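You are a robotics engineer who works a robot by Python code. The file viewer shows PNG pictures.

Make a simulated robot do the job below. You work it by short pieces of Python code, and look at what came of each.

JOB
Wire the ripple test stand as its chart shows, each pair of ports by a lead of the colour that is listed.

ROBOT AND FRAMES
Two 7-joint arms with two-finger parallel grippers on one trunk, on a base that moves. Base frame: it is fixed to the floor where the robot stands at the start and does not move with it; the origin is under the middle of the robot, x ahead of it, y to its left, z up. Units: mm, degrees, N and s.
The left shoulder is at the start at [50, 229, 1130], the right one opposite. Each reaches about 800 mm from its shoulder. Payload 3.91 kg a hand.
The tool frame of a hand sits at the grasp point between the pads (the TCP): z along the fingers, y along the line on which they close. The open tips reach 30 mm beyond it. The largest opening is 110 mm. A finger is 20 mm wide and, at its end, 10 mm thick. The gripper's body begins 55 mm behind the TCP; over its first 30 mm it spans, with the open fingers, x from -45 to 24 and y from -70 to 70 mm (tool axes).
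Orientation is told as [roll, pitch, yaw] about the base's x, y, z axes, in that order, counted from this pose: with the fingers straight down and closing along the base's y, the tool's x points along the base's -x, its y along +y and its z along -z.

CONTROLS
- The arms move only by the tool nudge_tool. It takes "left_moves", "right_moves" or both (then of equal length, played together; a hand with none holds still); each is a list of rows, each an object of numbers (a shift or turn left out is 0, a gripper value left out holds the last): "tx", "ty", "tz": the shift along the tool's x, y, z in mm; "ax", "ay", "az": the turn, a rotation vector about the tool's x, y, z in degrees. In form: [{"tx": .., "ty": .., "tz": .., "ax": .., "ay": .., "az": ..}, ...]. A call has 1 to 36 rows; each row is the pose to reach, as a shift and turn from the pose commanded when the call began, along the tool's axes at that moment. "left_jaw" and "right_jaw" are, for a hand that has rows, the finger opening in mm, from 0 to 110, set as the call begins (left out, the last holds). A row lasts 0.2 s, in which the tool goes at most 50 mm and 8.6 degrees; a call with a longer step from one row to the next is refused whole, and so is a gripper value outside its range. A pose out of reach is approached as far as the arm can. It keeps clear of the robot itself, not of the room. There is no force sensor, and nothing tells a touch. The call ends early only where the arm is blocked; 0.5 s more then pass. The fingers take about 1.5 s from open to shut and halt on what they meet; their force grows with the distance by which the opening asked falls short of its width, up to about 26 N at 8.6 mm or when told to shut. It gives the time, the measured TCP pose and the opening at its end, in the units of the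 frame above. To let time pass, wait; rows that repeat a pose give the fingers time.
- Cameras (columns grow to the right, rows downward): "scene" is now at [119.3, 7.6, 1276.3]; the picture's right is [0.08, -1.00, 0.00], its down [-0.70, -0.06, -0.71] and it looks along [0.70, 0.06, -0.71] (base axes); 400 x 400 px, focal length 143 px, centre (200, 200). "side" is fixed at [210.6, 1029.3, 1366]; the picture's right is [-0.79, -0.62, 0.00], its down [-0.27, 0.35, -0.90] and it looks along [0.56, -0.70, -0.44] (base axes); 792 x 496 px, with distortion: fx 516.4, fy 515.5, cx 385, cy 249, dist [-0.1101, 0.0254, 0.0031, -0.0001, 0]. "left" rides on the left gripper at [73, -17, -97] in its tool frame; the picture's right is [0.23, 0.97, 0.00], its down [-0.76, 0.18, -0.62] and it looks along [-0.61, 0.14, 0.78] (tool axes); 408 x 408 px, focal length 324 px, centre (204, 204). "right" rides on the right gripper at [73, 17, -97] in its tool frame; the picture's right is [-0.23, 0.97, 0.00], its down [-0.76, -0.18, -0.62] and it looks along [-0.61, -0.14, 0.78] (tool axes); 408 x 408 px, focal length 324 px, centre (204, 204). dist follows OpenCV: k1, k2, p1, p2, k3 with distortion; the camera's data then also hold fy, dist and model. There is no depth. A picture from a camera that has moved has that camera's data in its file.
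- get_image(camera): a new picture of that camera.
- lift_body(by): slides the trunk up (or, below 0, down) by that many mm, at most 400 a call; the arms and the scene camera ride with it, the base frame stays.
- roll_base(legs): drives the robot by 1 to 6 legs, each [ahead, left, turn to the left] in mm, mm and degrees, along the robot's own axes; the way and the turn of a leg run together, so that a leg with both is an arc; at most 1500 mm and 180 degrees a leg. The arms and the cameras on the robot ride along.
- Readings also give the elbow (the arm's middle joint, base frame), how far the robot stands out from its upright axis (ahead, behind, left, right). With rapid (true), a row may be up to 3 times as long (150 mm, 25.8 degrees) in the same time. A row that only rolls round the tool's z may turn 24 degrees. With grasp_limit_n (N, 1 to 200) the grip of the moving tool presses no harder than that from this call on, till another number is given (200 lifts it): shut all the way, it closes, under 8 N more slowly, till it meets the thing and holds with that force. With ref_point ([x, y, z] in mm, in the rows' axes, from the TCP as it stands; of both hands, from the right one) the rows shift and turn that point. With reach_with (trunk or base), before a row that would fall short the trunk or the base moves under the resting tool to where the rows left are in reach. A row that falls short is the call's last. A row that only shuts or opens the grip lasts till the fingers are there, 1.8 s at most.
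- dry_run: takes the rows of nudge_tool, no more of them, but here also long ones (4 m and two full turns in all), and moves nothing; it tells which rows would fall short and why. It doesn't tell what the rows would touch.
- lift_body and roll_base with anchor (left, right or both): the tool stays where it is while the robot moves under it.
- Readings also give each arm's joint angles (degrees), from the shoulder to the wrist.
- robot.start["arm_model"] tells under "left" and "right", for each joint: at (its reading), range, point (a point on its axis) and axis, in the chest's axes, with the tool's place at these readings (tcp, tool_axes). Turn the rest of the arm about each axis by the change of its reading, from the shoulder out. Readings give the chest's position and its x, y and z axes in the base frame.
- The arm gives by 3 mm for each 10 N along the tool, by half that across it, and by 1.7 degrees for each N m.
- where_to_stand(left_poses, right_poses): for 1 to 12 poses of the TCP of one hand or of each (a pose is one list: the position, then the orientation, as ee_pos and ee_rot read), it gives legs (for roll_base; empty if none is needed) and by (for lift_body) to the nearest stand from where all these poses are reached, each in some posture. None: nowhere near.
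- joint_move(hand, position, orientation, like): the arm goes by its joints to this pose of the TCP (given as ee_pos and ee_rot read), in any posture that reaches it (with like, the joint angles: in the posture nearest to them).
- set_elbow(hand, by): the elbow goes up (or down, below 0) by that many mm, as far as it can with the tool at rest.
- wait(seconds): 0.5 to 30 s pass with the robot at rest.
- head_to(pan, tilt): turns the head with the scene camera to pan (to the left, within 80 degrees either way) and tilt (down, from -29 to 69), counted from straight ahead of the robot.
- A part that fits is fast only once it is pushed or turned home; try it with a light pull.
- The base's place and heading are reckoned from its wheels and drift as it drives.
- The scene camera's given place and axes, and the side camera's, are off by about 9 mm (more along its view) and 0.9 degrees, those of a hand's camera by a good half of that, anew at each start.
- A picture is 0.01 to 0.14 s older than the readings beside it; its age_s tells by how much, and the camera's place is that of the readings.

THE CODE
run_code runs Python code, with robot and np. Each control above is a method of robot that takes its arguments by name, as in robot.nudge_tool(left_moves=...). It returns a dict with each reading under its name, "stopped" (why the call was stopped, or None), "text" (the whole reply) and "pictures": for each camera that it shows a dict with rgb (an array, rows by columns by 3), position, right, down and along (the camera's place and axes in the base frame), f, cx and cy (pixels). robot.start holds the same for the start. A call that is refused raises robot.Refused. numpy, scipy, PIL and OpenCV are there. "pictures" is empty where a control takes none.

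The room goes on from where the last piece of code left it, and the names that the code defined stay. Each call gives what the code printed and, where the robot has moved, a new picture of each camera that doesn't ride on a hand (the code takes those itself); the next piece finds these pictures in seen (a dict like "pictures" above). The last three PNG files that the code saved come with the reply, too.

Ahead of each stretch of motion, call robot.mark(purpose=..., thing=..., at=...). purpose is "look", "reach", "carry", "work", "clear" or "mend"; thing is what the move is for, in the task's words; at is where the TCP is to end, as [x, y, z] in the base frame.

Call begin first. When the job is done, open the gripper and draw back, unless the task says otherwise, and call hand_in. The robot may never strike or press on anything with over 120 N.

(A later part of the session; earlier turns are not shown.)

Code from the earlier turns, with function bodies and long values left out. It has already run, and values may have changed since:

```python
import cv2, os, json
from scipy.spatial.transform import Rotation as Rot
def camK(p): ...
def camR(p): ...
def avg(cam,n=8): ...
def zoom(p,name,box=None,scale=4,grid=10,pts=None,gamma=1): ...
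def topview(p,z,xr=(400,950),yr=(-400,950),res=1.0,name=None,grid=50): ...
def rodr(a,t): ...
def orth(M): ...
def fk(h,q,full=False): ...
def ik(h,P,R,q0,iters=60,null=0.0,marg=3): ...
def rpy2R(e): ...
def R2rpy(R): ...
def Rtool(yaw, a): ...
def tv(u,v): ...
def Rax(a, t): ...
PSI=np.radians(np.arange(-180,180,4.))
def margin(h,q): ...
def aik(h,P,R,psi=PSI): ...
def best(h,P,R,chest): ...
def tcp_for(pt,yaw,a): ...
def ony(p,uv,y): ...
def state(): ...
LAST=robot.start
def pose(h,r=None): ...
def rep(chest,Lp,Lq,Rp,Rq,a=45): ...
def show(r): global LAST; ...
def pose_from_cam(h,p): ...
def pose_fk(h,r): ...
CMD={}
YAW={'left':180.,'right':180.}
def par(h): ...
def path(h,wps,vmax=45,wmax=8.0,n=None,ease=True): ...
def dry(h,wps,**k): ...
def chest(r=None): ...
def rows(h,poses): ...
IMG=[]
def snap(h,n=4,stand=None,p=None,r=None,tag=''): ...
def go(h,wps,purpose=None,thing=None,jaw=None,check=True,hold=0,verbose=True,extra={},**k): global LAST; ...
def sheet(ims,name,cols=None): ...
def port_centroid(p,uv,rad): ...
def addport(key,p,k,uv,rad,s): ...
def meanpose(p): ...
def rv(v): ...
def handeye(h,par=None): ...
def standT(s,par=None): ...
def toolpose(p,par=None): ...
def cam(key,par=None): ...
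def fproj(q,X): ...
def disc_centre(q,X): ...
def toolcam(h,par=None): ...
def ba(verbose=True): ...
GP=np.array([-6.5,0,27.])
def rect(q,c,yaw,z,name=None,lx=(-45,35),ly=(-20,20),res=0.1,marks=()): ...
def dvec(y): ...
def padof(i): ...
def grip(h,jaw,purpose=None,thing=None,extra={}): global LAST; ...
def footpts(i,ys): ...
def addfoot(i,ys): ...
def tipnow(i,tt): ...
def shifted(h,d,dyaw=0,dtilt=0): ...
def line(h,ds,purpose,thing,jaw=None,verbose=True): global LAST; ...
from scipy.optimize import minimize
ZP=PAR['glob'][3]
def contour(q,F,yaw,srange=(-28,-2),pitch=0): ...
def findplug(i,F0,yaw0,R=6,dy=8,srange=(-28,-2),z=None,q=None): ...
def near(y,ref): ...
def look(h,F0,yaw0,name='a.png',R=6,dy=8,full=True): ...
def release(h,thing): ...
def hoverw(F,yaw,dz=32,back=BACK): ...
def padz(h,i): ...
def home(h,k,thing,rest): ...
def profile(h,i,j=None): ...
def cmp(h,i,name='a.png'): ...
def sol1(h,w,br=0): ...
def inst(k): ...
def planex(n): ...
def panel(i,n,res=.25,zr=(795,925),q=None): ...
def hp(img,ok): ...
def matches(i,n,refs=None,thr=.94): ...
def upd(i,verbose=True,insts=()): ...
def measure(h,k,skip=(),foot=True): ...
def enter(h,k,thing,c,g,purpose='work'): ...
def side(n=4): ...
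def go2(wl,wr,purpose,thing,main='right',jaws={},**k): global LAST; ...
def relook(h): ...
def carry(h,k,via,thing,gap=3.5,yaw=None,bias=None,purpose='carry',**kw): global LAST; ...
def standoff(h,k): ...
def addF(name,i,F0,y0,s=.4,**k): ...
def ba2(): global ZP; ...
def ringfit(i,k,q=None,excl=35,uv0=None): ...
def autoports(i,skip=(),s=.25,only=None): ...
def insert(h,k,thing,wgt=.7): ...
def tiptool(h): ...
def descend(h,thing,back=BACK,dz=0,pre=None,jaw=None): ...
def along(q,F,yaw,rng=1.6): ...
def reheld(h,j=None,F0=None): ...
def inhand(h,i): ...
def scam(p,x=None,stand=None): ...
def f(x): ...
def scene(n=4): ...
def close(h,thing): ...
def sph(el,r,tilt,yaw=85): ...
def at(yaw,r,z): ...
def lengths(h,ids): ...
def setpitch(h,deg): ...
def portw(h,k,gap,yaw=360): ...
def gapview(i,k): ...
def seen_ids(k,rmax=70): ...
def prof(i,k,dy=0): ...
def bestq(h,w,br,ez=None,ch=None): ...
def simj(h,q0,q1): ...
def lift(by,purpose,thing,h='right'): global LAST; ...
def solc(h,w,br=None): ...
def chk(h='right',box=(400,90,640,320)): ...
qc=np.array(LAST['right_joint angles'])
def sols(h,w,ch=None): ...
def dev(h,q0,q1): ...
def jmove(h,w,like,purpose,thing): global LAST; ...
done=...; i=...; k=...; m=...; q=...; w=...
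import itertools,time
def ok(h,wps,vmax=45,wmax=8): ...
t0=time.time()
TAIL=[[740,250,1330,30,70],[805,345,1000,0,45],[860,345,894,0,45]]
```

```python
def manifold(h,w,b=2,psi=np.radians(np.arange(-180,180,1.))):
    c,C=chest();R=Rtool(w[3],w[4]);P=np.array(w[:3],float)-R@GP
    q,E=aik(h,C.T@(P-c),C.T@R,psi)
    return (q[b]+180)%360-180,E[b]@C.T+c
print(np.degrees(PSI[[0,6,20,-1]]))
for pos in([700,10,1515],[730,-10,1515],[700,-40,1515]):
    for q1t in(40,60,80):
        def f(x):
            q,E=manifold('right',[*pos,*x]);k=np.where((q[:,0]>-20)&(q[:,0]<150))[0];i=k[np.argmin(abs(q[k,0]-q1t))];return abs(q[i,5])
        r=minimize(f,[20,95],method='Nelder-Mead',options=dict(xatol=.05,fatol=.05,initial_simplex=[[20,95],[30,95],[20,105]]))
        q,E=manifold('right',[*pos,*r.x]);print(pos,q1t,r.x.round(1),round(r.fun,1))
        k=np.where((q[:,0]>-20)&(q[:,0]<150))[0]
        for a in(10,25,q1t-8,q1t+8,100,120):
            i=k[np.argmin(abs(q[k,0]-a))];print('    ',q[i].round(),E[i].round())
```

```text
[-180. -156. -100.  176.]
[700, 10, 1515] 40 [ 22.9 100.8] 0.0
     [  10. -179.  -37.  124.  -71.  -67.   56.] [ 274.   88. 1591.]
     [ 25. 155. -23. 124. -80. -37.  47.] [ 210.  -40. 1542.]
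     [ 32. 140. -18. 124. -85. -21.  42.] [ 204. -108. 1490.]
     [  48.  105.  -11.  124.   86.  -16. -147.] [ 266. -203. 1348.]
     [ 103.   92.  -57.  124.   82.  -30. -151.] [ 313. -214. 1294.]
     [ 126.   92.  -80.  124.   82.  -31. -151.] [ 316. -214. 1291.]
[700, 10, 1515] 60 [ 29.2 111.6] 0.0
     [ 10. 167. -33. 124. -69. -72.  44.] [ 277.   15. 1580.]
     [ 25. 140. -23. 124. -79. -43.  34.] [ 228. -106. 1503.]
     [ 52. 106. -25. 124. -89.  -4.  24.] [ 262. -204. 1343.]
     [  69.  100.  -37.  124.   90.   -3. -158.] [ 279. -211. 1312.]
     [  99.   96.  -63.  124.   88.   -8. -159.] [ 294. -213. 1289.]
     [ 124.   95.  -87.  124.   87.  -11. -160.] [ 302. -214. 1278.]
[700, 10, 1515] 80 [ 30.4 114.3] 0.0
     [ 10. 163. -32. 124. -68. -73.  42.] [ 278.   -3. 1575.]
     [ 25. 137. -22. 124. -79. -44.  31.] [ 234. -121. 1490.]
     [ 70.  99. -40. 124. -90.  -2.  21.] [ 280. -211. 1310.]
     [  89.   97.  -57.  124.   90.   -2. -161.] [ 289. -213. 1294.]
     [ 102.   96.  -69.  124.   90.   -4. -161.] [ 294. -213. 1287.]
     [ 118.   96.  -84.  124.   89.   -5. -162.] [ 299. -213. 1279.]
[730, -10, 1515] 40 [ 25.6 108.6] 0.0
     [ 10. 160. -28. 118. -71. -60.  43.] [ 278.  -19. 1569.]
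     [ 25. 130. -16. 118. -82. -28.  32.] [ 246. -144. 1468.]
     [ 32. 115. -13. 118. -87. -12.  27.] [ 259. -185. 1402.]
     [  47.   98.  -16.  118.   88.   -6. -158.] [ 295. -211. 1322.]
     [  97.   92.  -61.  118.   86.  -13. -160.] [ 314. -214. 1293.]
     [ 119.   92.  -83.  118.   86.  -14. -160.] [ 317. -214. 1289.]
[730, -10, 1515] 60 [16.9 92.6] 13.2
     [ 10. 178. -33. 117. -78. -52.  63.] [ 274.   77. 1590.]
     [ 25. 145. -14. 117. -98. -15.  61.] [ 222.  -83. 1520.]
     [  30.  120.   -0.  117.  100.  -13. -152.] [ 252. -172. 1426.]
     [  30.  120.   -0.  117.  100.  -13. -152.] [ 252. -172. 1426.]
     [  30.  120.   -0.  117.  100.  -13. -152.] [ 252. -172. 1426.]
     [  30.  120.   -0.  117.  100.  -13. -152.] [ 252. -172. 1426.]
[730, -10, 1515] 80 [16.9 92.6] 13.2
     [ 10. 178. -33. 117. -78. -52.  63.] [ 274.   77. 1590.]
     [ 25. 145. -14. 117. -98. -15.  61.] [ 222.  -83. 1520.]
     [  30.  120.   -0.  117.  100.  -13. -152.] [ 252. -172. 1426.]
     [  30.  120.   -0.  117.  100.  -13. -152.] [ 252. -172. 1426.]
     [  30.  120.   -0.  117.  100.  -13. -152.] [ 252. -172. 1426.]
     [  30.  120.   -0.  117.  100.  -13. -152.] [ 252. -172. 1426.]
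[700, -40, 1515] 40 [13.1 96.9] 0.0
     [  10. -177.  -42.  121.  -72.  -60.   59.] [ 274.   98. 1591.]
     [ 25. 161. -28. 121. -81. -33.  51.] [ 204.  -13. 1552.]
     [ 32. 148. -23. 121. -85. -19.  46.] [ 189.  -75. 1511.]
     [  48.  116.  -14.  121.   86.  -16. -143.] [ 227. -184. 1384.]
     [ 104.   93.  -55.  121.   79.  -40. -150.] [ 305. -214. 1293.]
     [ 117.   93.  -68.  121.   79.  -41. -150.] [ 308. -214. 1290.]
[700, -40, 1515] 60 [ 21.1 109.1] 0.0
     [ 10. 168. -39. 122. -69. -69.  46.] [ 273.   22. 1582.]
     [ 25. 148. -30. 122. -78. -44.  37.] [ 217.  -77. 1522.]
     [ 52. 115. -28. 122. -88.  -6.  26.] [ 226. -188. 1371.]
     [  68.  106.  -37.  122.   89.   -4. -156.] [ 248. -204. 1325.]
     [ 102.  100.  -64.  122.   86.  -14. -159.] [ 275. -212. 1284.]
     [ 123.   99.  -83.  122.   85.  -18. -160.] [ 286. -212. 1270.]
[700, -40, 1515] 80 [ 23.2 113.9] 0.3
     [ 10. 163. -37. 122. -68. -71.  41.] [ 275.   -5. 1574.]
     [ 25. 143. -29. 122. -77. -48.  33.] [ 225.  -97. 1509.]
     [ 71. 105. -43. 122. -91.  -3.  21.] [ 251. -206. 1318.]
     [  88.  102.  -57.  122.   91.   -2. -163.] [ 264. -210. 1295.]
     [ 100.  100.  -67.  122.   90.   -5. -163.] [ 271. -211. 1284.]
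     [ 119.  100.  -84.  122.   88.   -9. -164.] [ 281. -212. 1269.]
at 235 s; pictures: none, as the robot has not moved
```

```python
for w in([690,10,1520,40,115],[690,10,1520,45,125],[690,10,1520,55,130],[690,10,1520,35,130]):
    print(w,ok('right',[w])[0])
    q,E=manifold('right',w);k=np.where((q[:,0]>-20)&(q[:,0]<165))[0]
    for a in(10,30,50,70,90,110,140):
        i=k[np.argmin(abs(q[k,0]-a))];print('    ',q[i].round(),E[i].round())
for w in([570,130,1500,85,125],[565,120,1440,85,120],[595,300,1352,85,115],[650,490,1285,82,110],[750,400,1250,30,115]):
    print(w);q,E=manifold('right',w,b=0);k=np.where((q[:,0]>20)&(q[:,0]<165)&(q[:,1]>-10))[0]
    for a in(40,60,80,100,120,150):
        i=k[np.argmin(abs(q[k,0]-a))];print('    ',q[i].round(),E[i].round())
```

```text
[690, 10, 1520, 40, 115] True
     [ 10. 157. -32. 118. -79. -76.  49.] [ 278.  -35. 1562.]
     [  30.  126.  -22.  118. -100.  -40.   48.] [ 240. -159. 1443.]
     [  50.  106.  -27.  118. -128.  -20.   66.] [ 262. -203. 1346.]
     [  68.  100.  -40.  118. -151.  -15.   86.] [ 279. -211. 1311.]
     [  91.   97.  -60.  118. -170.  -14.  102.] [ 290. -213. 1292.]
     [112.  96. -79. 118. 178. -13. 114.] [ 297. -213. 1281.]
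     [ 137.   96. -102.  118.  166.  -14.  125.] [ 304. -213. 1270.]
[690, 10, 1520, 45, 125] True
     [ 10. 142. -25. 118. -81. -76.  42.] [ 287.  -99. 1523.]
     [  30.  113.  -20.  118. -101.  -43.   43.] [ 270. -192. 1390.]
     [  51.  100.  -32.  118. -115.  -30.   50.] [ 286. -210. 1324.]
     [  69.   97.  -47.  118. -122.  -26.   54.] [ 293. -212. 1304.]
     [  88.   96.  -65.  118. -126.  -24.   58.] [ 298. -213. 1292.]
     [ 105.   95.  -81.  118. -130.  -22.   61.] [ 302. -214. 1284.]
     [ 142.   96. -115.  118. -138.  -20.   67.] [ 309. -213. 1268.]
[690, 10, 1520, 55, 130] True
     [ 10. 123. -15. 112. -96. -68.  47.] [ 301. -165. 1449.]
     [  30.   97.  -15.  112. -120.  -42.   57.] [ 310. -212. 1320.]
     [  48.   93.  -30.  112. -125.  -38.   61.] [ 316. -213. 1300.]
     [  74.   92.  -55.  112. -128.  -37.   63.] [ 319. -214. 1292.]
     [ 100.   92.  -80.  112. -129.  -36.   63.] [ 321. -214. 1288.]
     [ 100.   92.  -80.  112. -129.  -36.   63.] [ 321. -214. 1288.]
     [ 130.   92. -109.  112. -130.  -36.   64.] [ 322. -214. 1284.]
[690, 10, 1520, 35, 130] True
     [ 10. 144. -24. 125. -68. -77.  27.] [ 286.  -91. 1529.]
     [ 30. 113. -21. 125. -80. -44.  17.] [ 268. -190. 1393.]
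     [ 50. 102. -33. 125. -84. -31.  14.] [ 281. -209. 1329.]
     [ 71.  98. -51. 125. -86. -25.  13.] [ 290. -212. 1303.]
     [ 90.  96. -68. 125. -87. -23.  12.] [ 294. -213. 1290.]
     [106.  96. -83. 125. -88. -21.  12.] [ 298. -213. 1282.]
     [ 139.   96. -114.  125.  -89.  -17.   12.] [ 305. -213. 1265.]
[570, 130, 1500, 85, 125]
     [ 40.  27.  21. 129. 124. -53. 171.] [ 501.  -51. 1085.]
     [  60.   -9.   39.  129.   99.  -92. -173.] [ 587.  129. 1142.]
     [  61.   -9.   40.  129.   99.  -93. -173.] [ 588.  133. 1145.]
     [  61.   -9.   40.  129.   99.  -93. -173.] [ 588.  133. 1145.]
     [ 163.  -10.  140.  129.  -67. -149.   63.] [ 416.  135. 1573.]
     [ 163.  -10.  140.  129.  -67. -149.   63.] [ 416.  135. 1573.]
[565, 120, 1440, 85, 120]
     [ 40.   8.  34. 130. 117. -79. 176.] [ 520.   40. 1059.]
     [  55.  -10.   46.  130.  107. -102. -175.] [ 572.  132. 1116.]
     [  55.  -10.   46.  130.  107. -102. -175.] [ 572.  132. 1116.]
     [  55.  -10.   46.  130.  107. -102. -175.] [ 572.  132. 1116.]
     [ 151.  -10.  133.  130.  -86. -157.   39.] [ 475.  135. 1544.]
     [ 151.  -10.  133.  130.  -86. -157.   39.] [ 475.  135. 1544.]
[595, 300, 1352, 85, 115]
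     [ 40.  52. -38. 136. 167. -17.  96.] [ 452. -141. 1141.]
     [  59.   61.  -60.  136. -144.  -20.   51.] [ 457. -167. 1207.]
     [  80.   64.  -83.  136. -124.  -27.   33.] [ 460. -175. 1259.]
     [  99.   64. -104.  136. -114.  -35.   25.] [ 463. -174. 1302.]
     [ 120.   59. -127.  136. -105.  -45.   19.] [ 466. -162. 1358.]
     [ 150.   21. -168.  136.  -86.  -90.   14.] [ 474.  -12. 1524.]
[650, 490, 1285, 82, 110]
     [ 40.  10. -50. 113.  85. -19. 147.] [ 518.   55. 1054.]
     [ 60.  21. -71. 113. -93.  -4. -21.] [ 570.   -0. 1139.]
     [ 80.  24. -92. 113. -83. -23. -19.] [ 598.  -13. 1232.]
     [ 100.   20. -113.  113.  -76.  -42.  -12.] [ 606.    6. 1326.]
     [ 120.    7. -134.  113.  -67.  -66.   -3.] [ 586.   73. 1427.]
     [ 133.   -9. -148.  113.  -56.  -84.    8.] [ 546.  156. 1478.]
[750, 400, 1250, 30, 115]
     [  40.   16.  -65.  117.  -55.  -45. -100.] [ 511.   28. 1055.]
     [ 60.  21. -84. 117. -52. -61. -84.] [ 569.    1. 1136.]
     [  80.   20. -103.  117.  -46.  -76.  -71.] [ 603.    7. 1225.]
     [ 100.   11. -123.  117.  -35.  -90.  -54.] [ 616.   51. 1327.]
     [ 120.   -7. -142.  117.  -15. -102.  -29.] [ 586.  145. 1422.]
     [ 122.  -10. -144.  117.  -13. -103.  -25.] [ 579.  159. 1430.]
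at 235 s; pictures: scene, side
```

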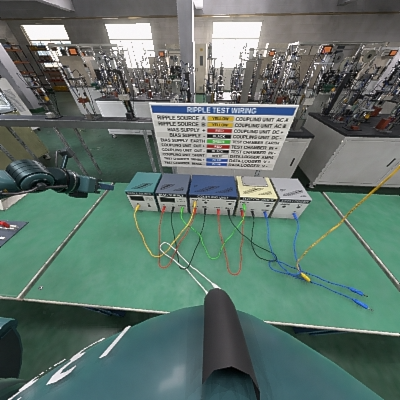

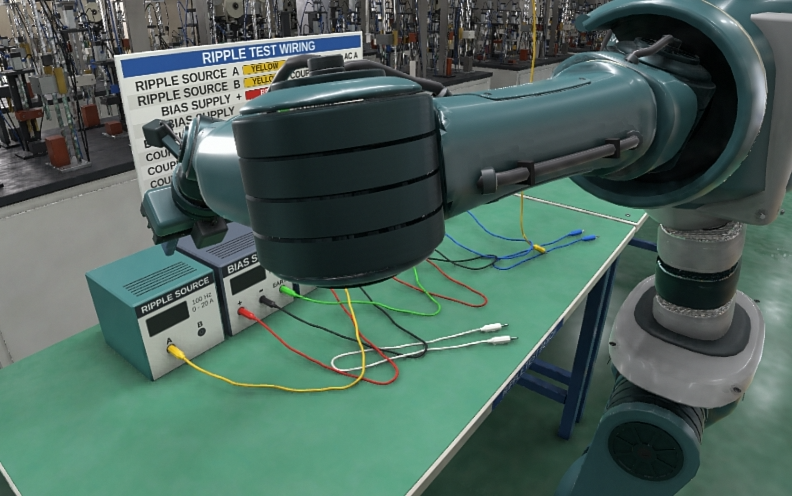

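```python
TAIL=[[595,300,1365,85,122],[650,470,1300,80,118],[750,400,1220,20,112],[820,345,980,0,55],[860,345,894,0,45]]
for a,t,x in itertools.product((55,70,85),(130,140,150),(690,740)):
    g,tx=ok('right',[[x,10,1520,a,t],[575,130,1490,85,t]]+TAIL);j=tx.find('(');print(x,a,t,g,tx[j:j+50] if not g else '')
```

```text
690 55 130 False (row 23: the arm would meet the robot's body; shor
740 55 130 False (row 23: the arm would meet the robot's body; shor
690 55 140 False (row 23: the arm would meet the robot's body; shor
740 55 140 False (row 23: the arm would meet the robot's body; shor
690 55 150 False (row 24: the arm would meet the robot's body; shor
740 55 150 False (row 24: the arm would meet the robot's body; shor
690 70 130 False (row 23: the arm would meet the robot's body; shor
740 70 130 False (row 17: joint 1, 2 at its end (1 is at the should
690 70 140 False (row 23: the arm would meet the robot's body; shor
740 70 140 False (row 18: joint 1, 2 at its end (1 is at the should
690 70 150 False (row 24: the arm would meet the robot's body; shor
740 70 150 False (row 18: joint 1, 2 at its end (1 is at the should
690 85 130 False (row 23: the arm would meet the robot's body; shor
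740 85 130 False (row 23: the arm would meet the robot's body; shor
690 85 140 False (row 18: joint 1, 2 at its end (1 is at the should
740 85 140 False (row 18: joint 1, 2 at its end (1 is at the should
690 85 150 False (row 18: joint 1, 2 at its end (1 is at the should
740 85 150 False (row 19: joint 1, 2 at its end (1 is at the should
at 235 s; pictures: scene, side
```

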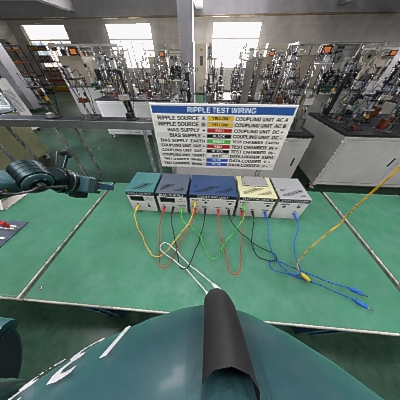

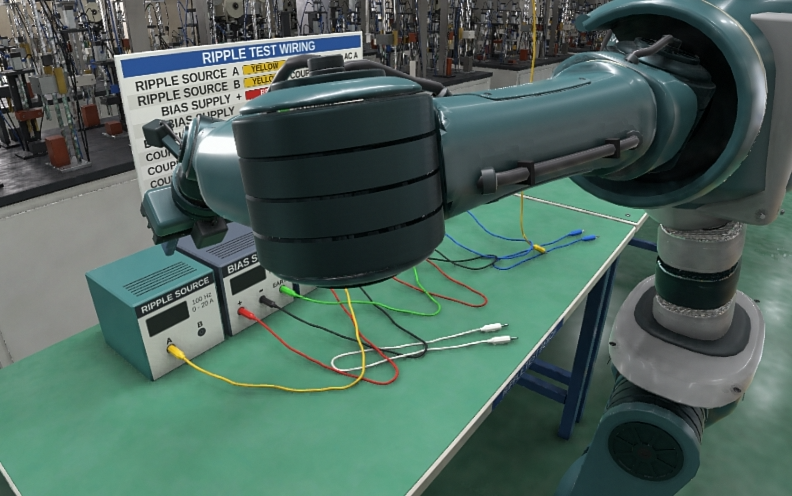

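```python
HEAD=[[690,10,1520,55,135],[575,130,1490,85,132],[595,300,1365,85,120]]
END=[[860,345,894,0,45]]
for tl in ([[650,470,1300,80,110],[730,520,1130,58,70],[805,450,950,18,46]],
           [[650,490,1285,82,85],[730,535,1110,58,62],[805,450,950,18,46]],
           [[660,440,1300,72,108],[770,440,1170,40,85],[825,380,980,10,52]],
           [[680,430,1300,65,110],[800,420,1180,25,95],[835,360,980,5,52]],
           [[680,420,1280,65,95],[780,420,1130,35,65],[830,360,960,5,46]]):
    g,tx=ok('right',HEAD+tl+END);j=tx.find('(');print(g,tx[j:j+70] if not g else '')
```

```text
True 
True 
False (row 25: the arm would meet the robot's body; short by 28.0 mm and 8.0
False (row 23: the arm would meet the robot's body; short by 21.0 mm and 6.0
True
at 235 s; pictures: scene, side
```

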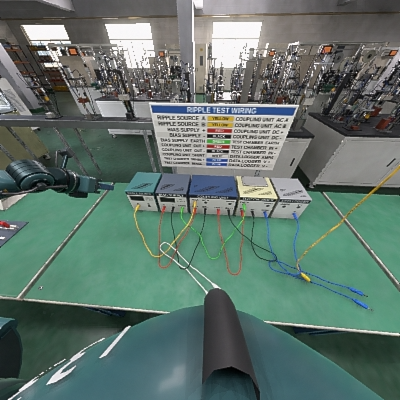

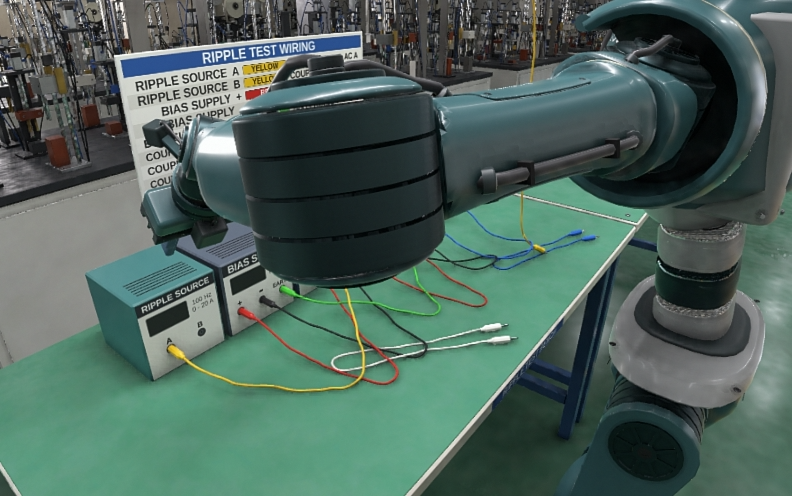

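```python
go('right',HEAD[:1],'carry','yellow lead',vmax=30)
chk()
```

```text
right n=8 t=236.6 stopped=None pad=[ 690.     10.57 1520.34] err=[-0.01  0.6   0.3 ] rot=[ 0.   -0.17 -0.16] w=11.0 q=[15.0, 102.7, -7.1, 112.8, -106.2, -52.2, 45.8] el=[312.4, -201.0, 1353.1] chestz=1282.7
115 in-hand [-0.34  0.  ] w 11.0
at 238 s; pictures: scene, side, a.png, b.png, c.png
```

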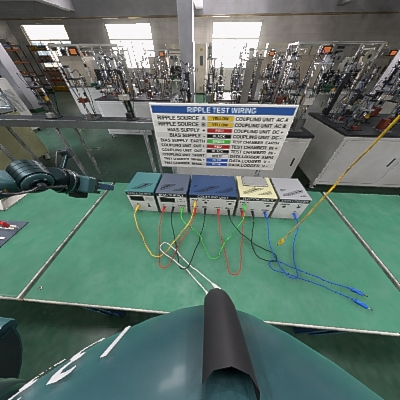

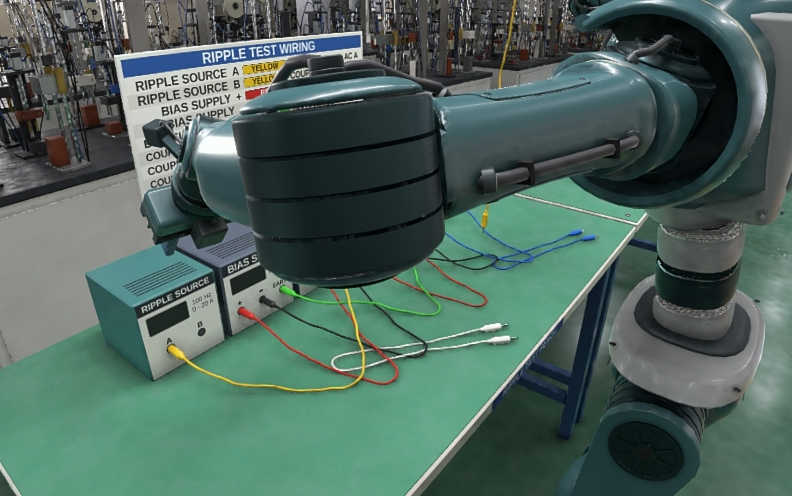

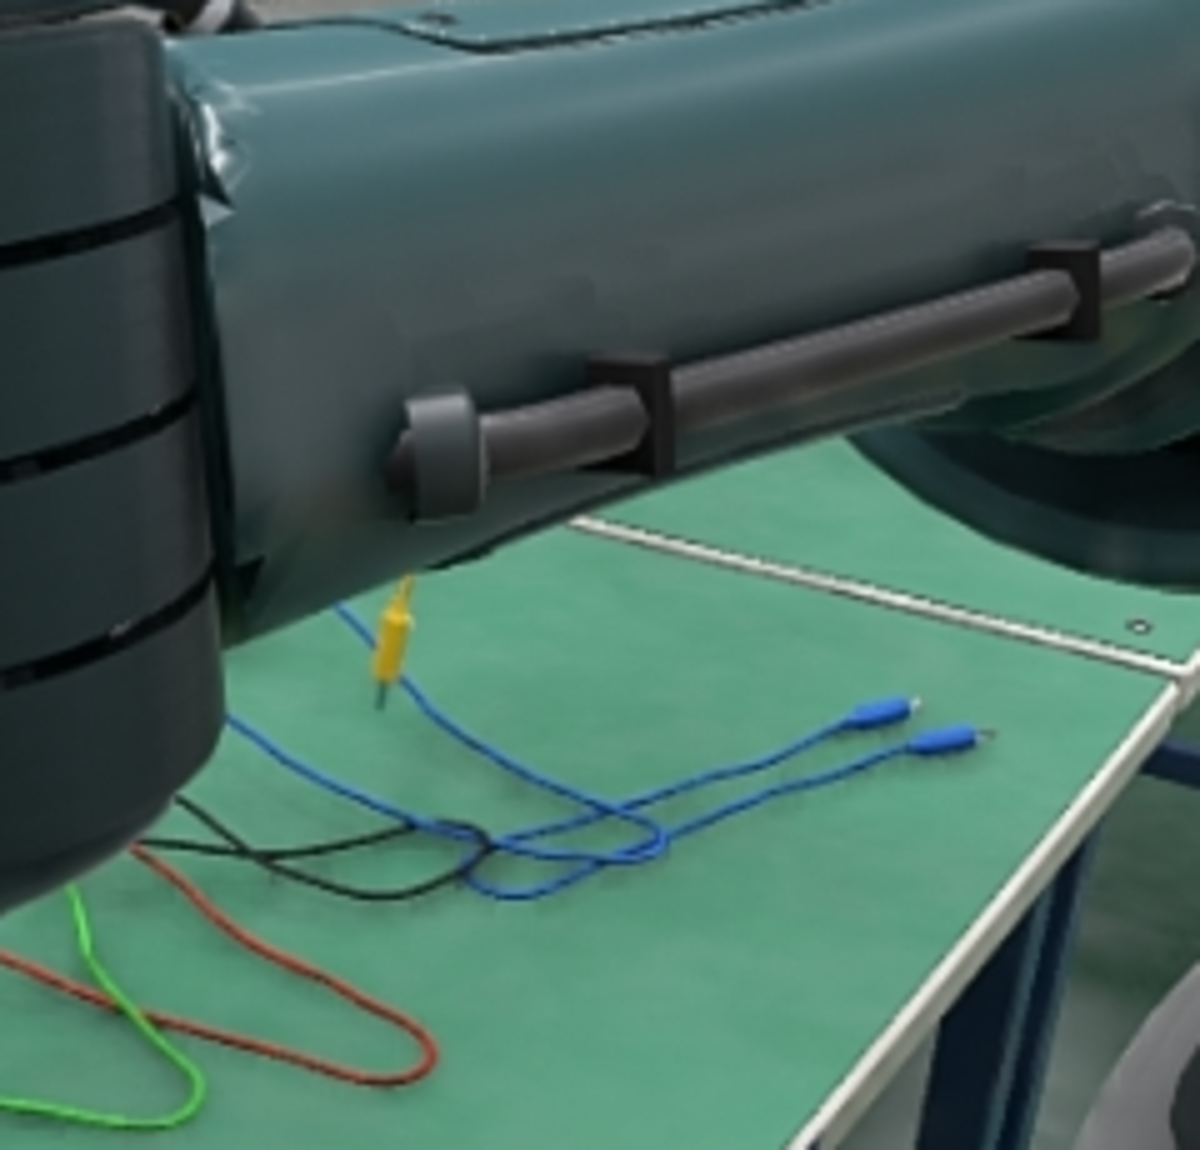

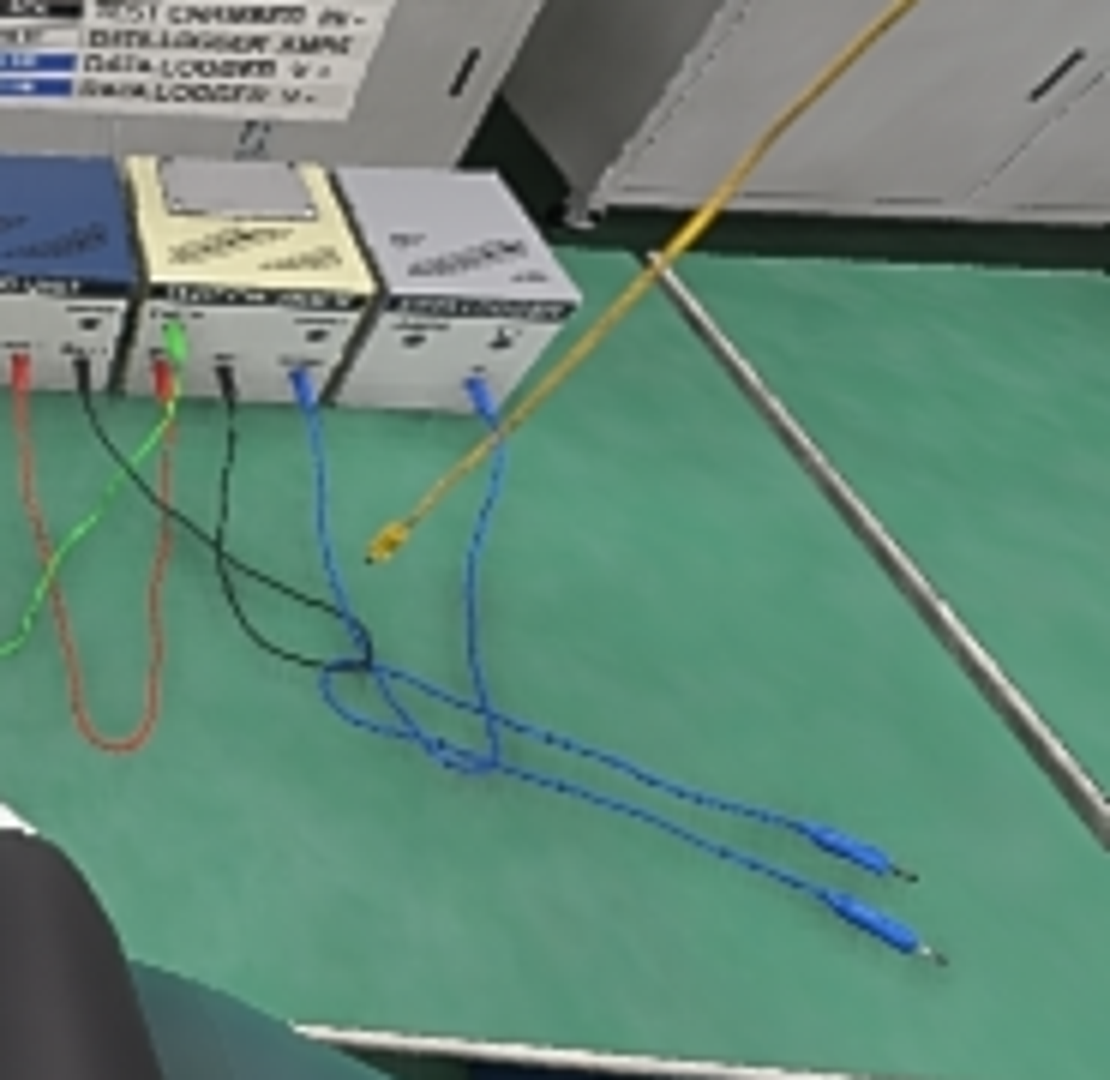

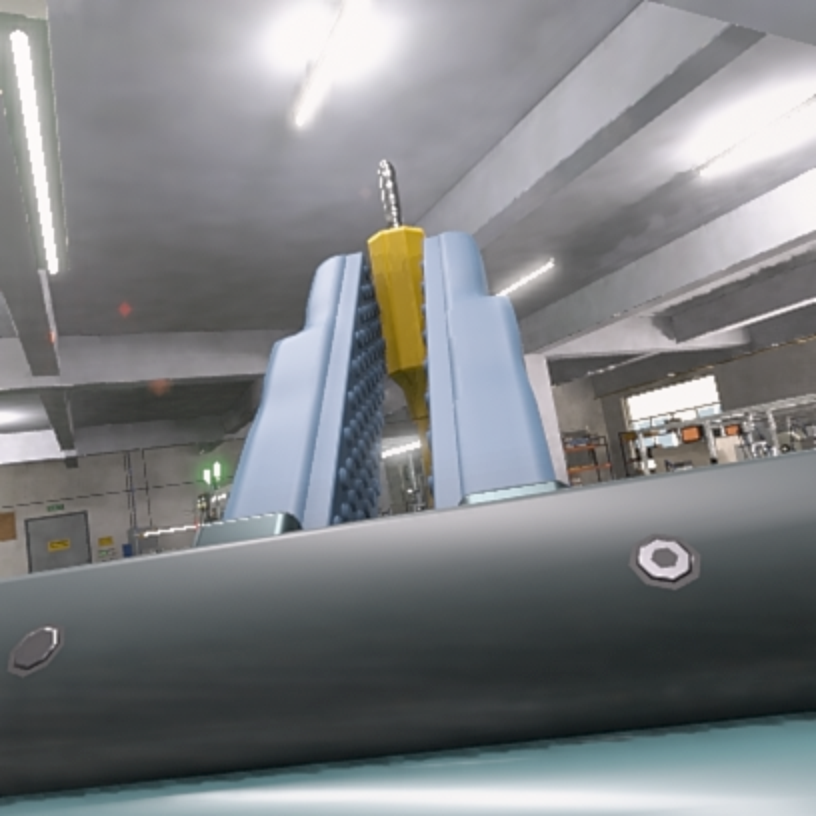

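```python
def rayof(q,uv):
    K,d=camK(q);x=cv2.undistortPoints(np.array([[uv]],float),K,np.r_[d,np.zeros(5)][:5])[0,0];v=camR(q).T@np.r_[x,1];return q['position'],v/np.linalg.norm(v)
def tri(rs):
    A=sum(np.eye(3)-np.outer(v,v) for o,v in rs);b=sum((np.eye(3)-np.outer(v,v))@o for o,v in rs);return np.linalg.solve(A,b)
def ytip(img,box):
    a=img[box[1]:box[3],box[0]:box[2]].astype(int);m=(a[...,0]>130)&(a[...,0]-a[...,2]>80)&(a[...,1]>100);ys,xs=np.nonzero(m);k=ys>=ys.max()-1
    return box[0]+xs[k].mean()+.5,box[1]+ys.max()+1
for n in range(3):
    a=side(1);b=scene(1);ua=ytip(a['rgb'],(450,195,560,240));ub=ytip(b['rgb'],(255,215,330,275));print(ua,ub,tri([rayof(a,ua),rayof(b,ub)]))
DR=[[590,100,1505,80,133],[572,135,1445,85,128],[595,290,1372,85,118],[680,420,1280,65,95]]
print(ok('right',DR+[[780,420,1130,35,65],[830,360,960,5,46],[860,345,894,0,45]]))
```

```text
(np.float64(492.5), np.int64(228)) (np.float64(283.1666666666667), np.int64(248)) [697.21  17.32 873.46]
(np.float64(492.5), np.int64(228)) (np.float64(283.3), np.int64(248)) [697.52  16.56 873.08]
(np.float64(492.5), np.int64(228)) (np.float64(283.3), np.int64(248)) [697.52  16.56 873.08]
(True, 'every row is in reach')
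at 240 s; pictures: scene, side
```

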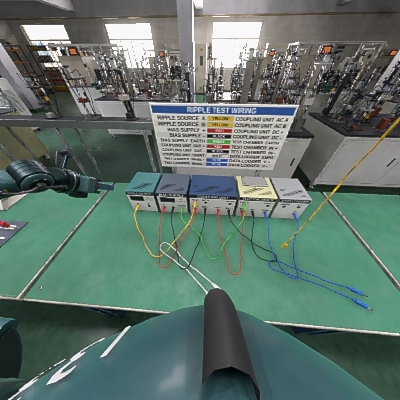

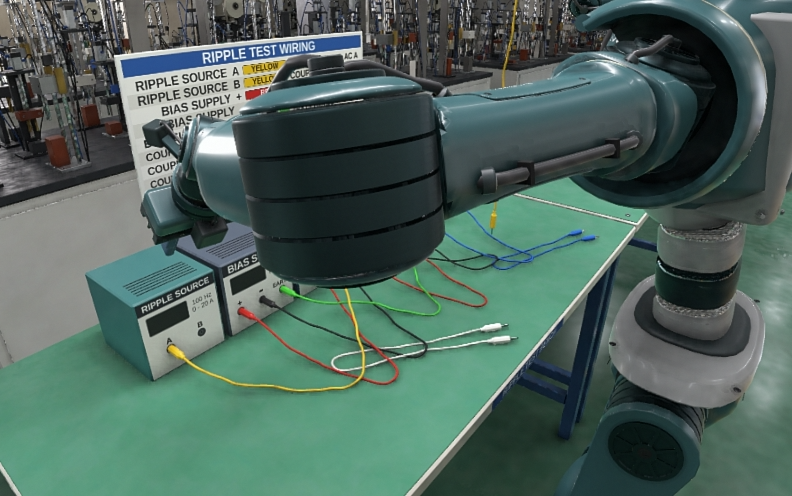

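```python
DR=[[590,92,1507,80,133],[566,128,1455,85,128],[590,285,1385,85,118],[680,420,1282,65,95]]
print(ok('right',DR+[[780,420,1130,35,65],[830,360,960,5,46],[860,345,894,0,45]]))
go('right',DR,'carry','yellow lead',vmax=27)
s=scene(8);topview(s,803,xr=(440,940),yr=(-100,700),res=.6,name='a.png')
sd=side(6);zoom(sd,'b.png',(300,200,620,420),4,grid=0)
```

```text
(True, 'every row is in reach')
right n=23 t=247.2 stopped=None pad=[ 679.27  421.39 1281.48] err=[-0.69  1.39 -0.42] rot=[-0.24 -0.03  0.09] w=10.9 q=[46.4, 23.1, -47.9, 127.8, -141.2, 35.9, 20.8] el=[530.7, -12.5, 1095.1] chestz=1283.2
at 247 s; pictures: scene, side, a.png, b.png
```

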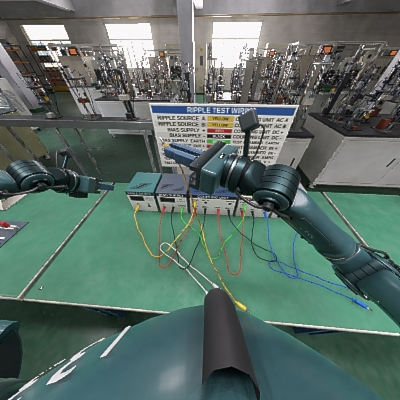

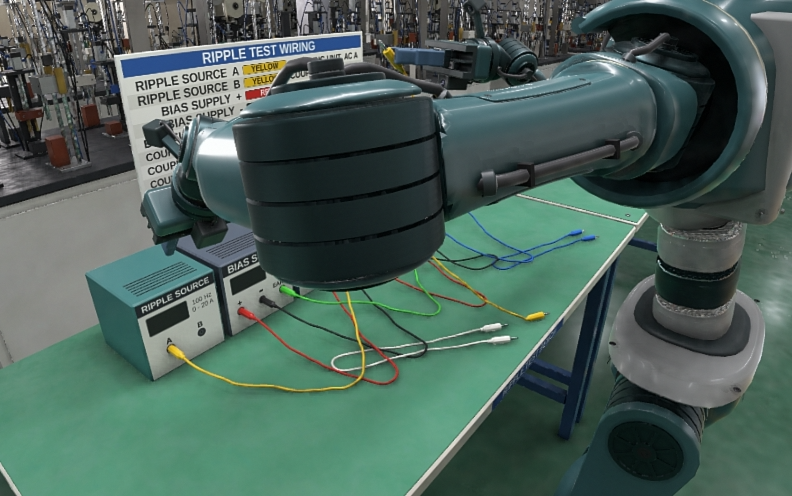

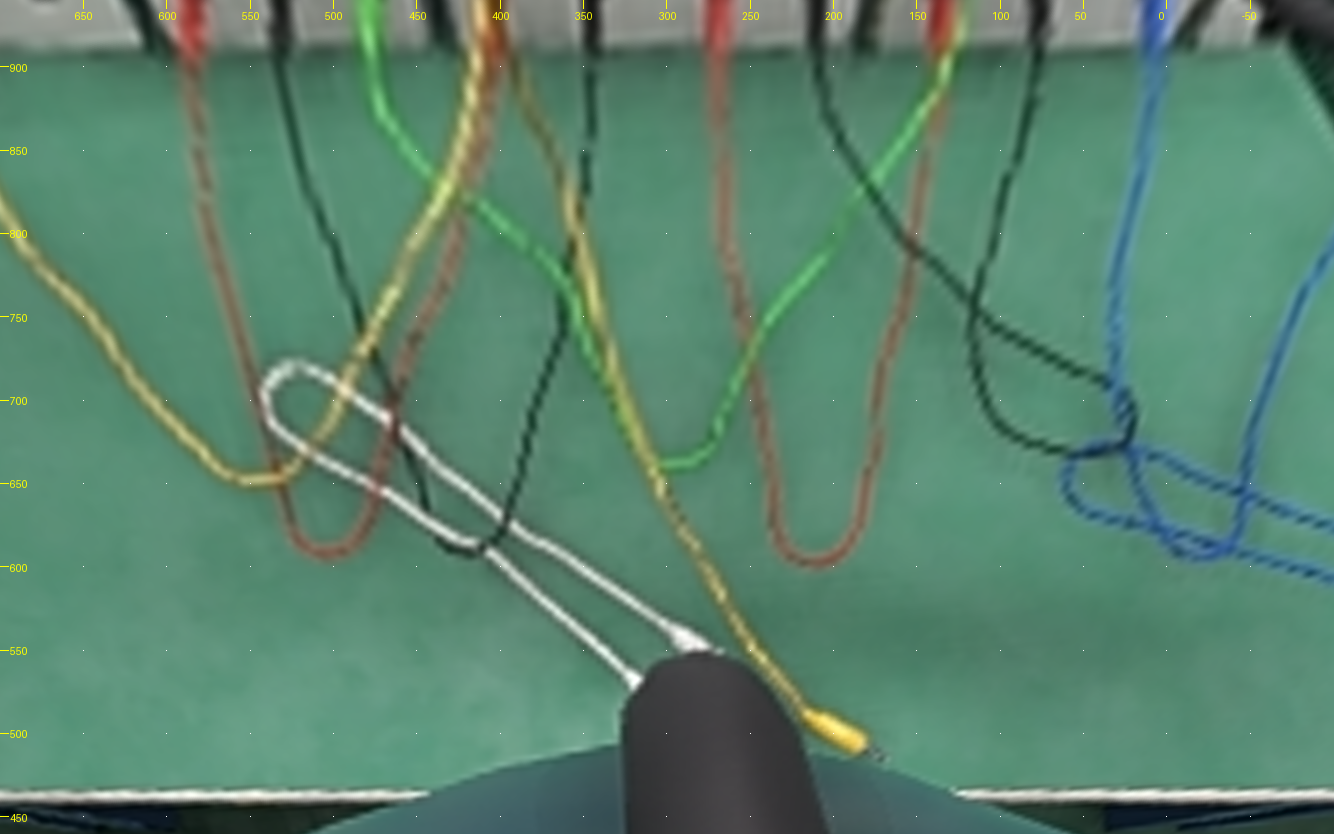

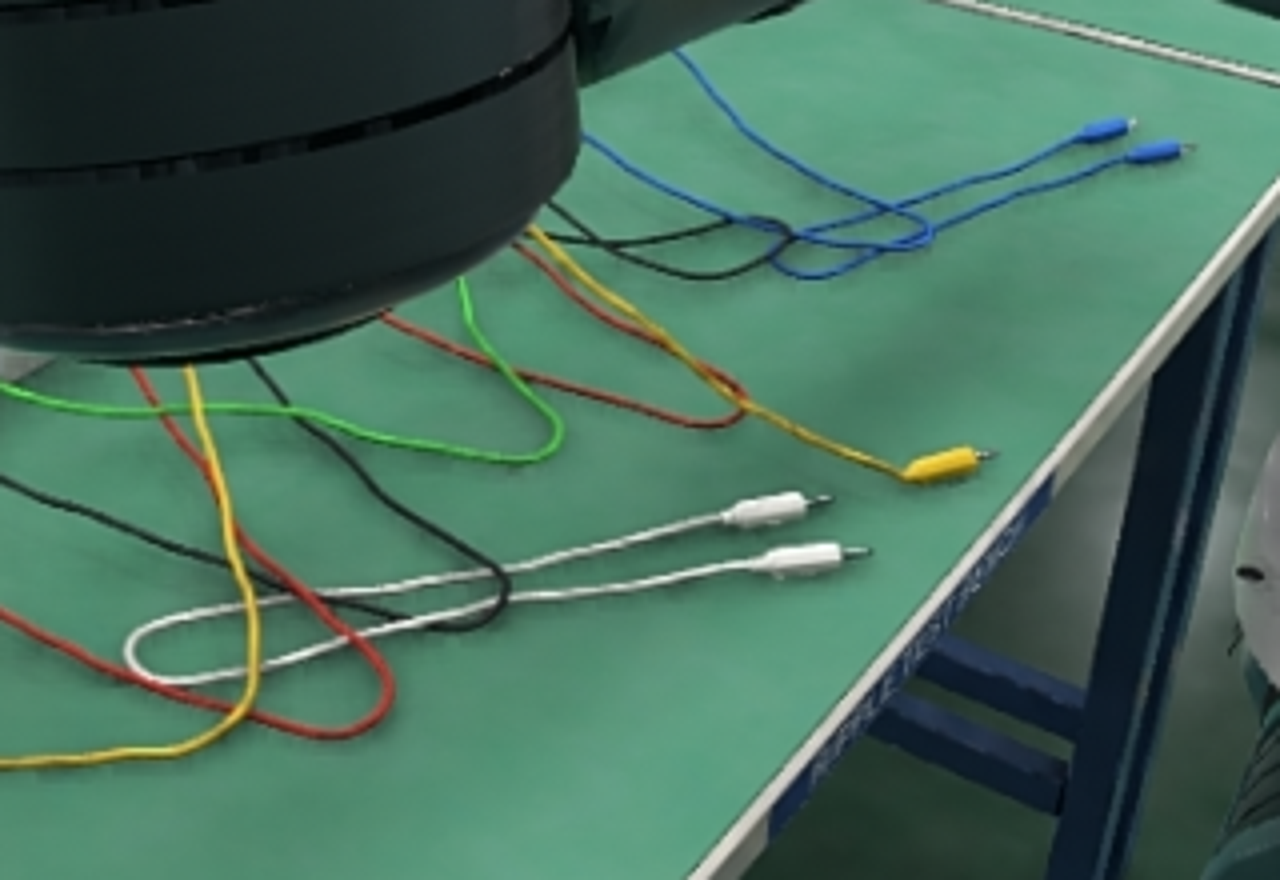

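```python
carry('right','ACB',[[785,425,1130,35,65],[828,362,962,5,46]],'yellow lead',gap=5.5)
```

```text
right n=18 t=251.2 stopped=None w=10.9 q=[68.0, 4.0, -102.2, 66.6, -154.8, 59.9, 89.3] el=[597.4, 92.1, 1162.5]
img 116 ACB[-0.81  0.5 ]
foot 116 [0.15 0.1  0.07]
upd 116 [ 0.2  -0.39 -0.09 -0.01  0.03 -0.02] sd [0.15 0.1  0.23] n 25 rms 0.21
port-tip [ 5.11  0.81 -0.59] dev [ 0.39 -0.31  0.59] axis yaw,pitch [ 0.26 -0.1 ] chestz 1282.3
in-hand shift [-0.1  0. ]
at 251 s; pictures: scene, side, a.png
```

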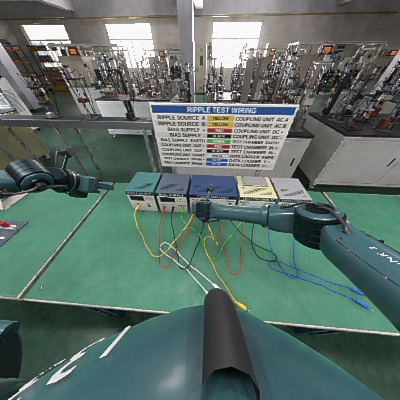

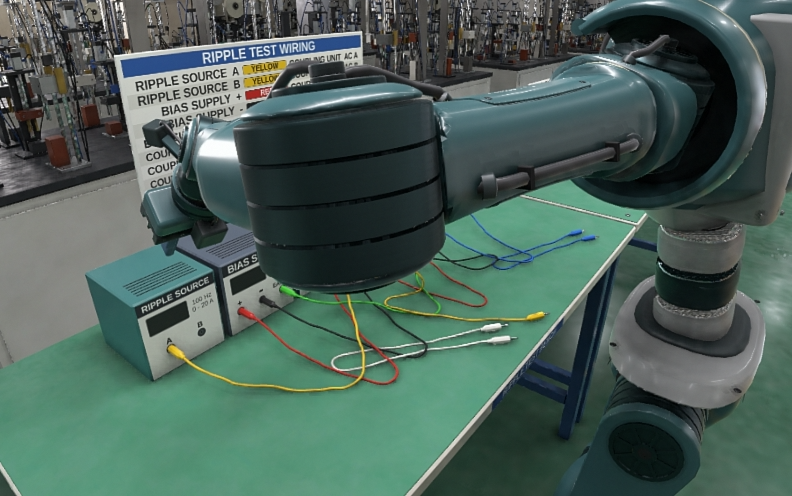

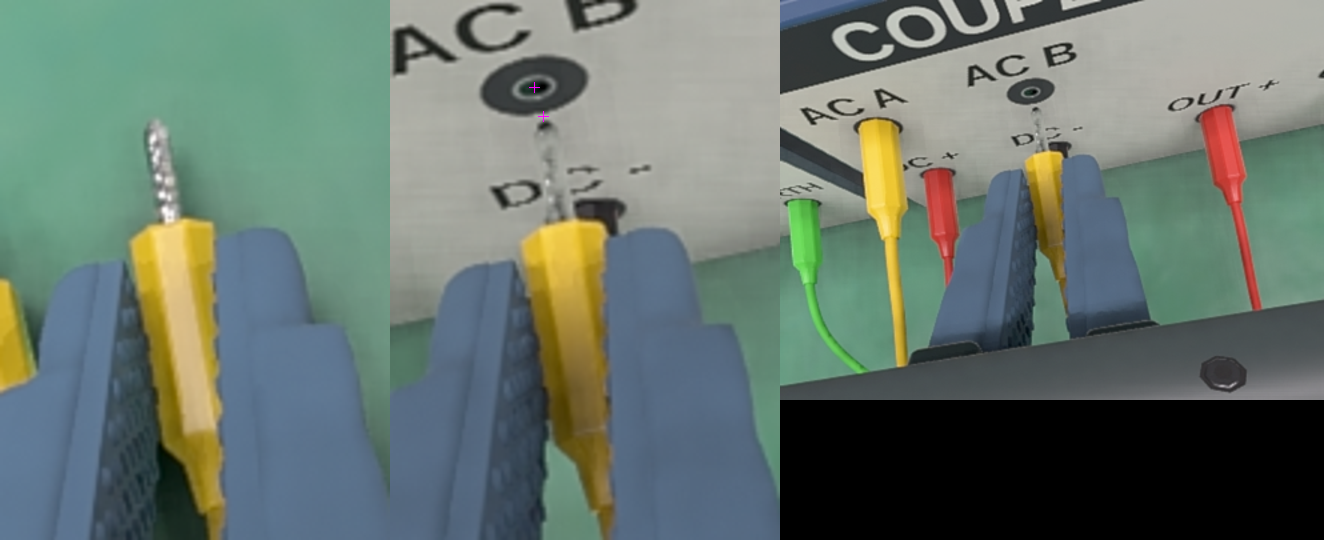

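```python
d=insert('right','ACB','yellow lead')
sheet([gapview(len(IMG)-1,'ACB'),gapview(len(IMG)-1,'ACA')],'a.png')
s=scene(8);topview(s,803,xr=(440,940),yr=(-400,400),res=.6,name='c.png')
```

```text
correction [ 0.57 -0.42]
right line t=252.4 stopped=None pad=[882.5  345.81 893.91] err=[0.06 0.35 1.15] rot=[-0.28 -0.    0.12] w=10.9
img 117
foot 117 [-0.46 -0.52 -0.52]
upd 117 [ 0.39 -0.62  0.35 -0.01  0.01 -0.04] sd [0.14 0.09 0.23] n 20 rms 0.18
port-tip [-5.6   0.08 -0.57] dev [-0.   -0.15  0.98] axis yaw,pitch [ 0.12 -0.14] chestz 1282.3
in-hand shift [-0.64  0.  ]
right line t=253.9 stopped=None pad=[896.44 345.16 894.64] err=[ 2.16 -0.35  1.85] rot=[-0.21 -0.1   0.19] w=10.9
img 118
foot 118 [1.72 1.61 1.55]
upd 118 [-0.75  0.19 -0.47  0.01  0.05 -0.05] sd [0.13 0.08 0.25] n 18 rms 0.21
port-tip [-18.83  -0.06  -0.73] dev [ 1.43 -0.01  1.15] axis yaw,pitch [0.19 0.07] chestz 1281.9
in-hand shift [0.06 0.  ] depth 18.89
at 254 s; pictures: scene, side, b.png, a.png, c.png
```

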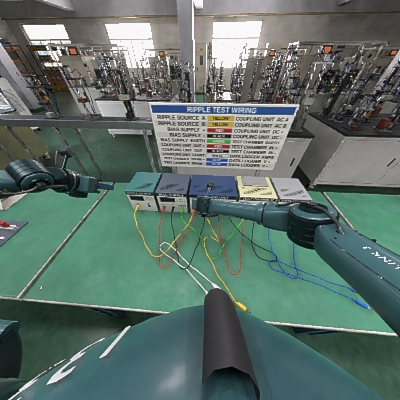

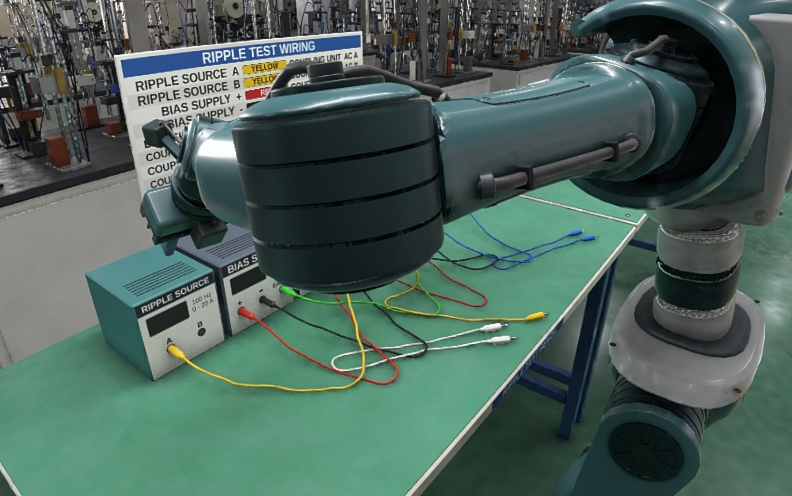

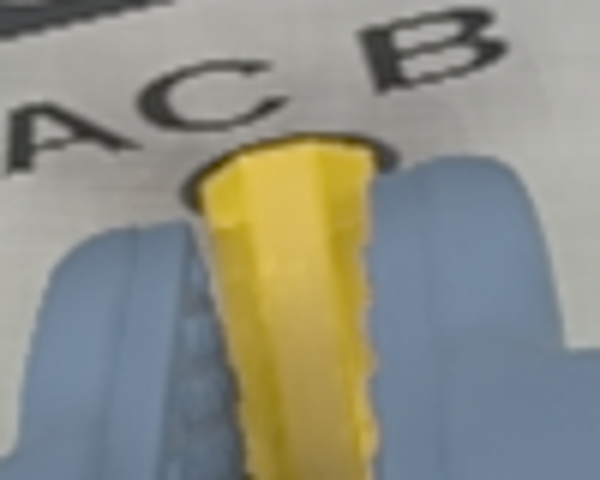

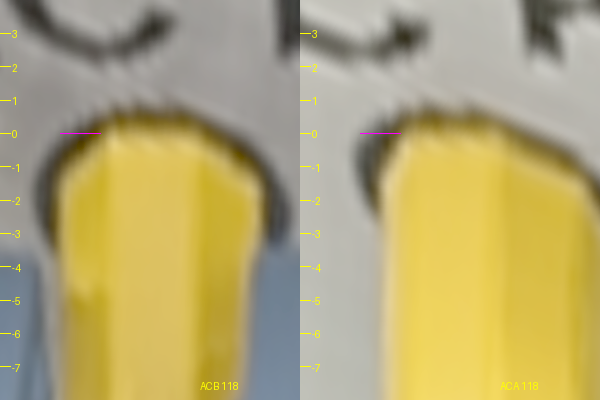

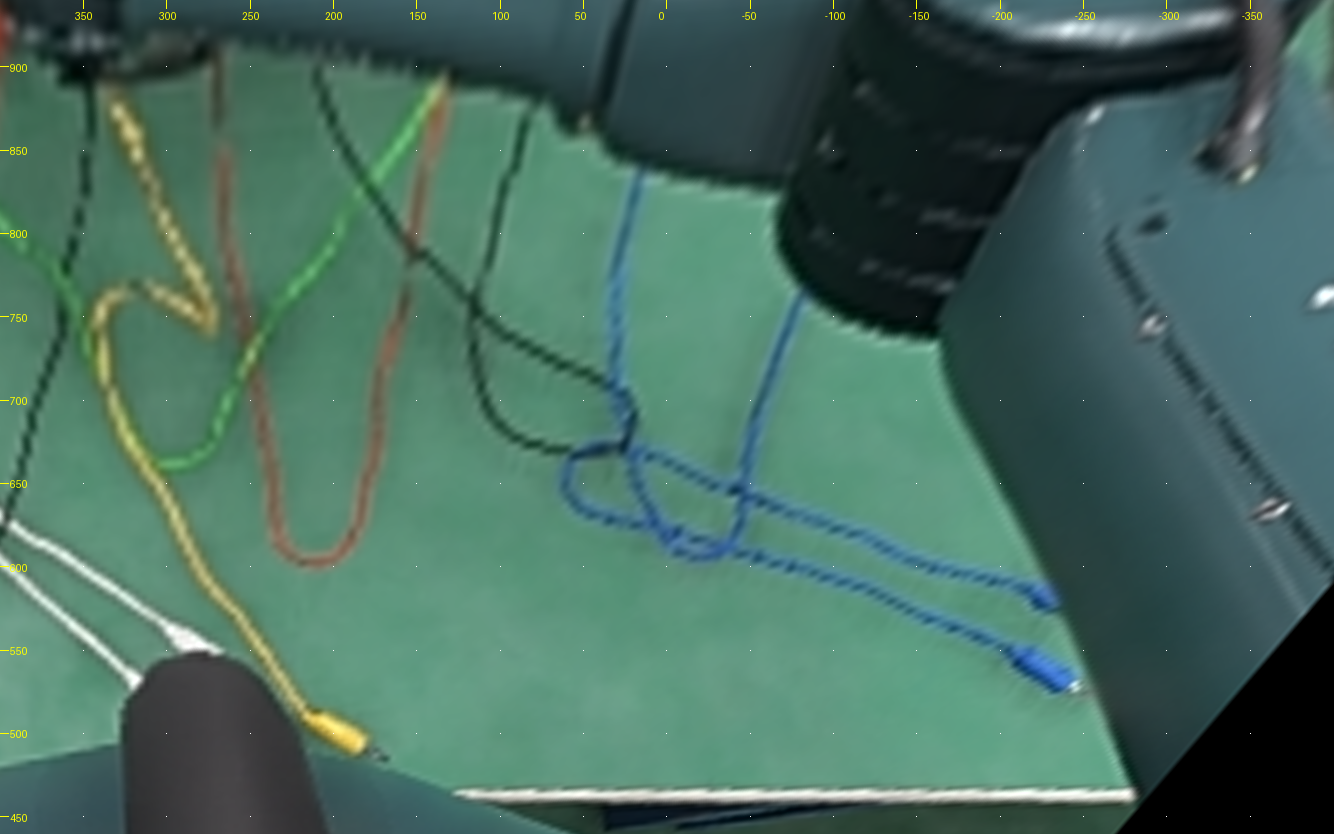

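```python
FB1,yB1,sc=findplug(109,np.array([567,-255,ZP]),-113,R=10,dy=12);print(FB1,yB1,sc)
FY,yY,sc=findplug(None,np.array([490,179,ZP]),237,R=8,dy=12,q=s);print(FY,yY,sc)
sheet([rect(cam(109),FB1,yB1,ZP,None,lx=(-55,35),ly=(-40,40),res=.2,marks=(0,-30)),rect(s,FY,yY,ZP,None,lx=(-55,35),ly=(-40,40),res=.2,marks=(0,-30))],'a.png')
w0=par('right');print(par('left'))
WR=[[w0[0]-25,w0[1],w0[2]+28,0,45],[775,200,965,-25,45],[650,-80,915,-85,45],hoverw(FB1,yB1)]
WL=[[745,640,1045,330,45],[620,400,950,275,45],hoverw(FY,yY)]
print(ok('right',WR),ok('left',WL));print(sol1('left',hoverw(FY,yY,0)),sol1('right',hoverw(FB1,yB1,0)),sep='\n')
```

```text
[ 571.76 -250.04  805.2 ] -115.17292943986855 48.17425173144712
[492.18 183.31 805.2 ] 238.94181874118743 106.33747388346853
[ 790.   720.  1069.3  350.    45. ]
(True, 'every row is in reach') (True, 'every row is in reach')
m37 [40, 14, -90, 86, 81, -48, 118] ez1047[975,1181] | m37 [40, 14, -90, 86, -99, 48, -62] ez1047[975,1198]
m34 [58, 60, -108, 78, 53, -81, -26] ez1187[983,1223] | m29 [10, 6, 30, 78, 135, 86, 86] ez983[983,1223]
at 254 s; pictures: scene, side, a.png
```

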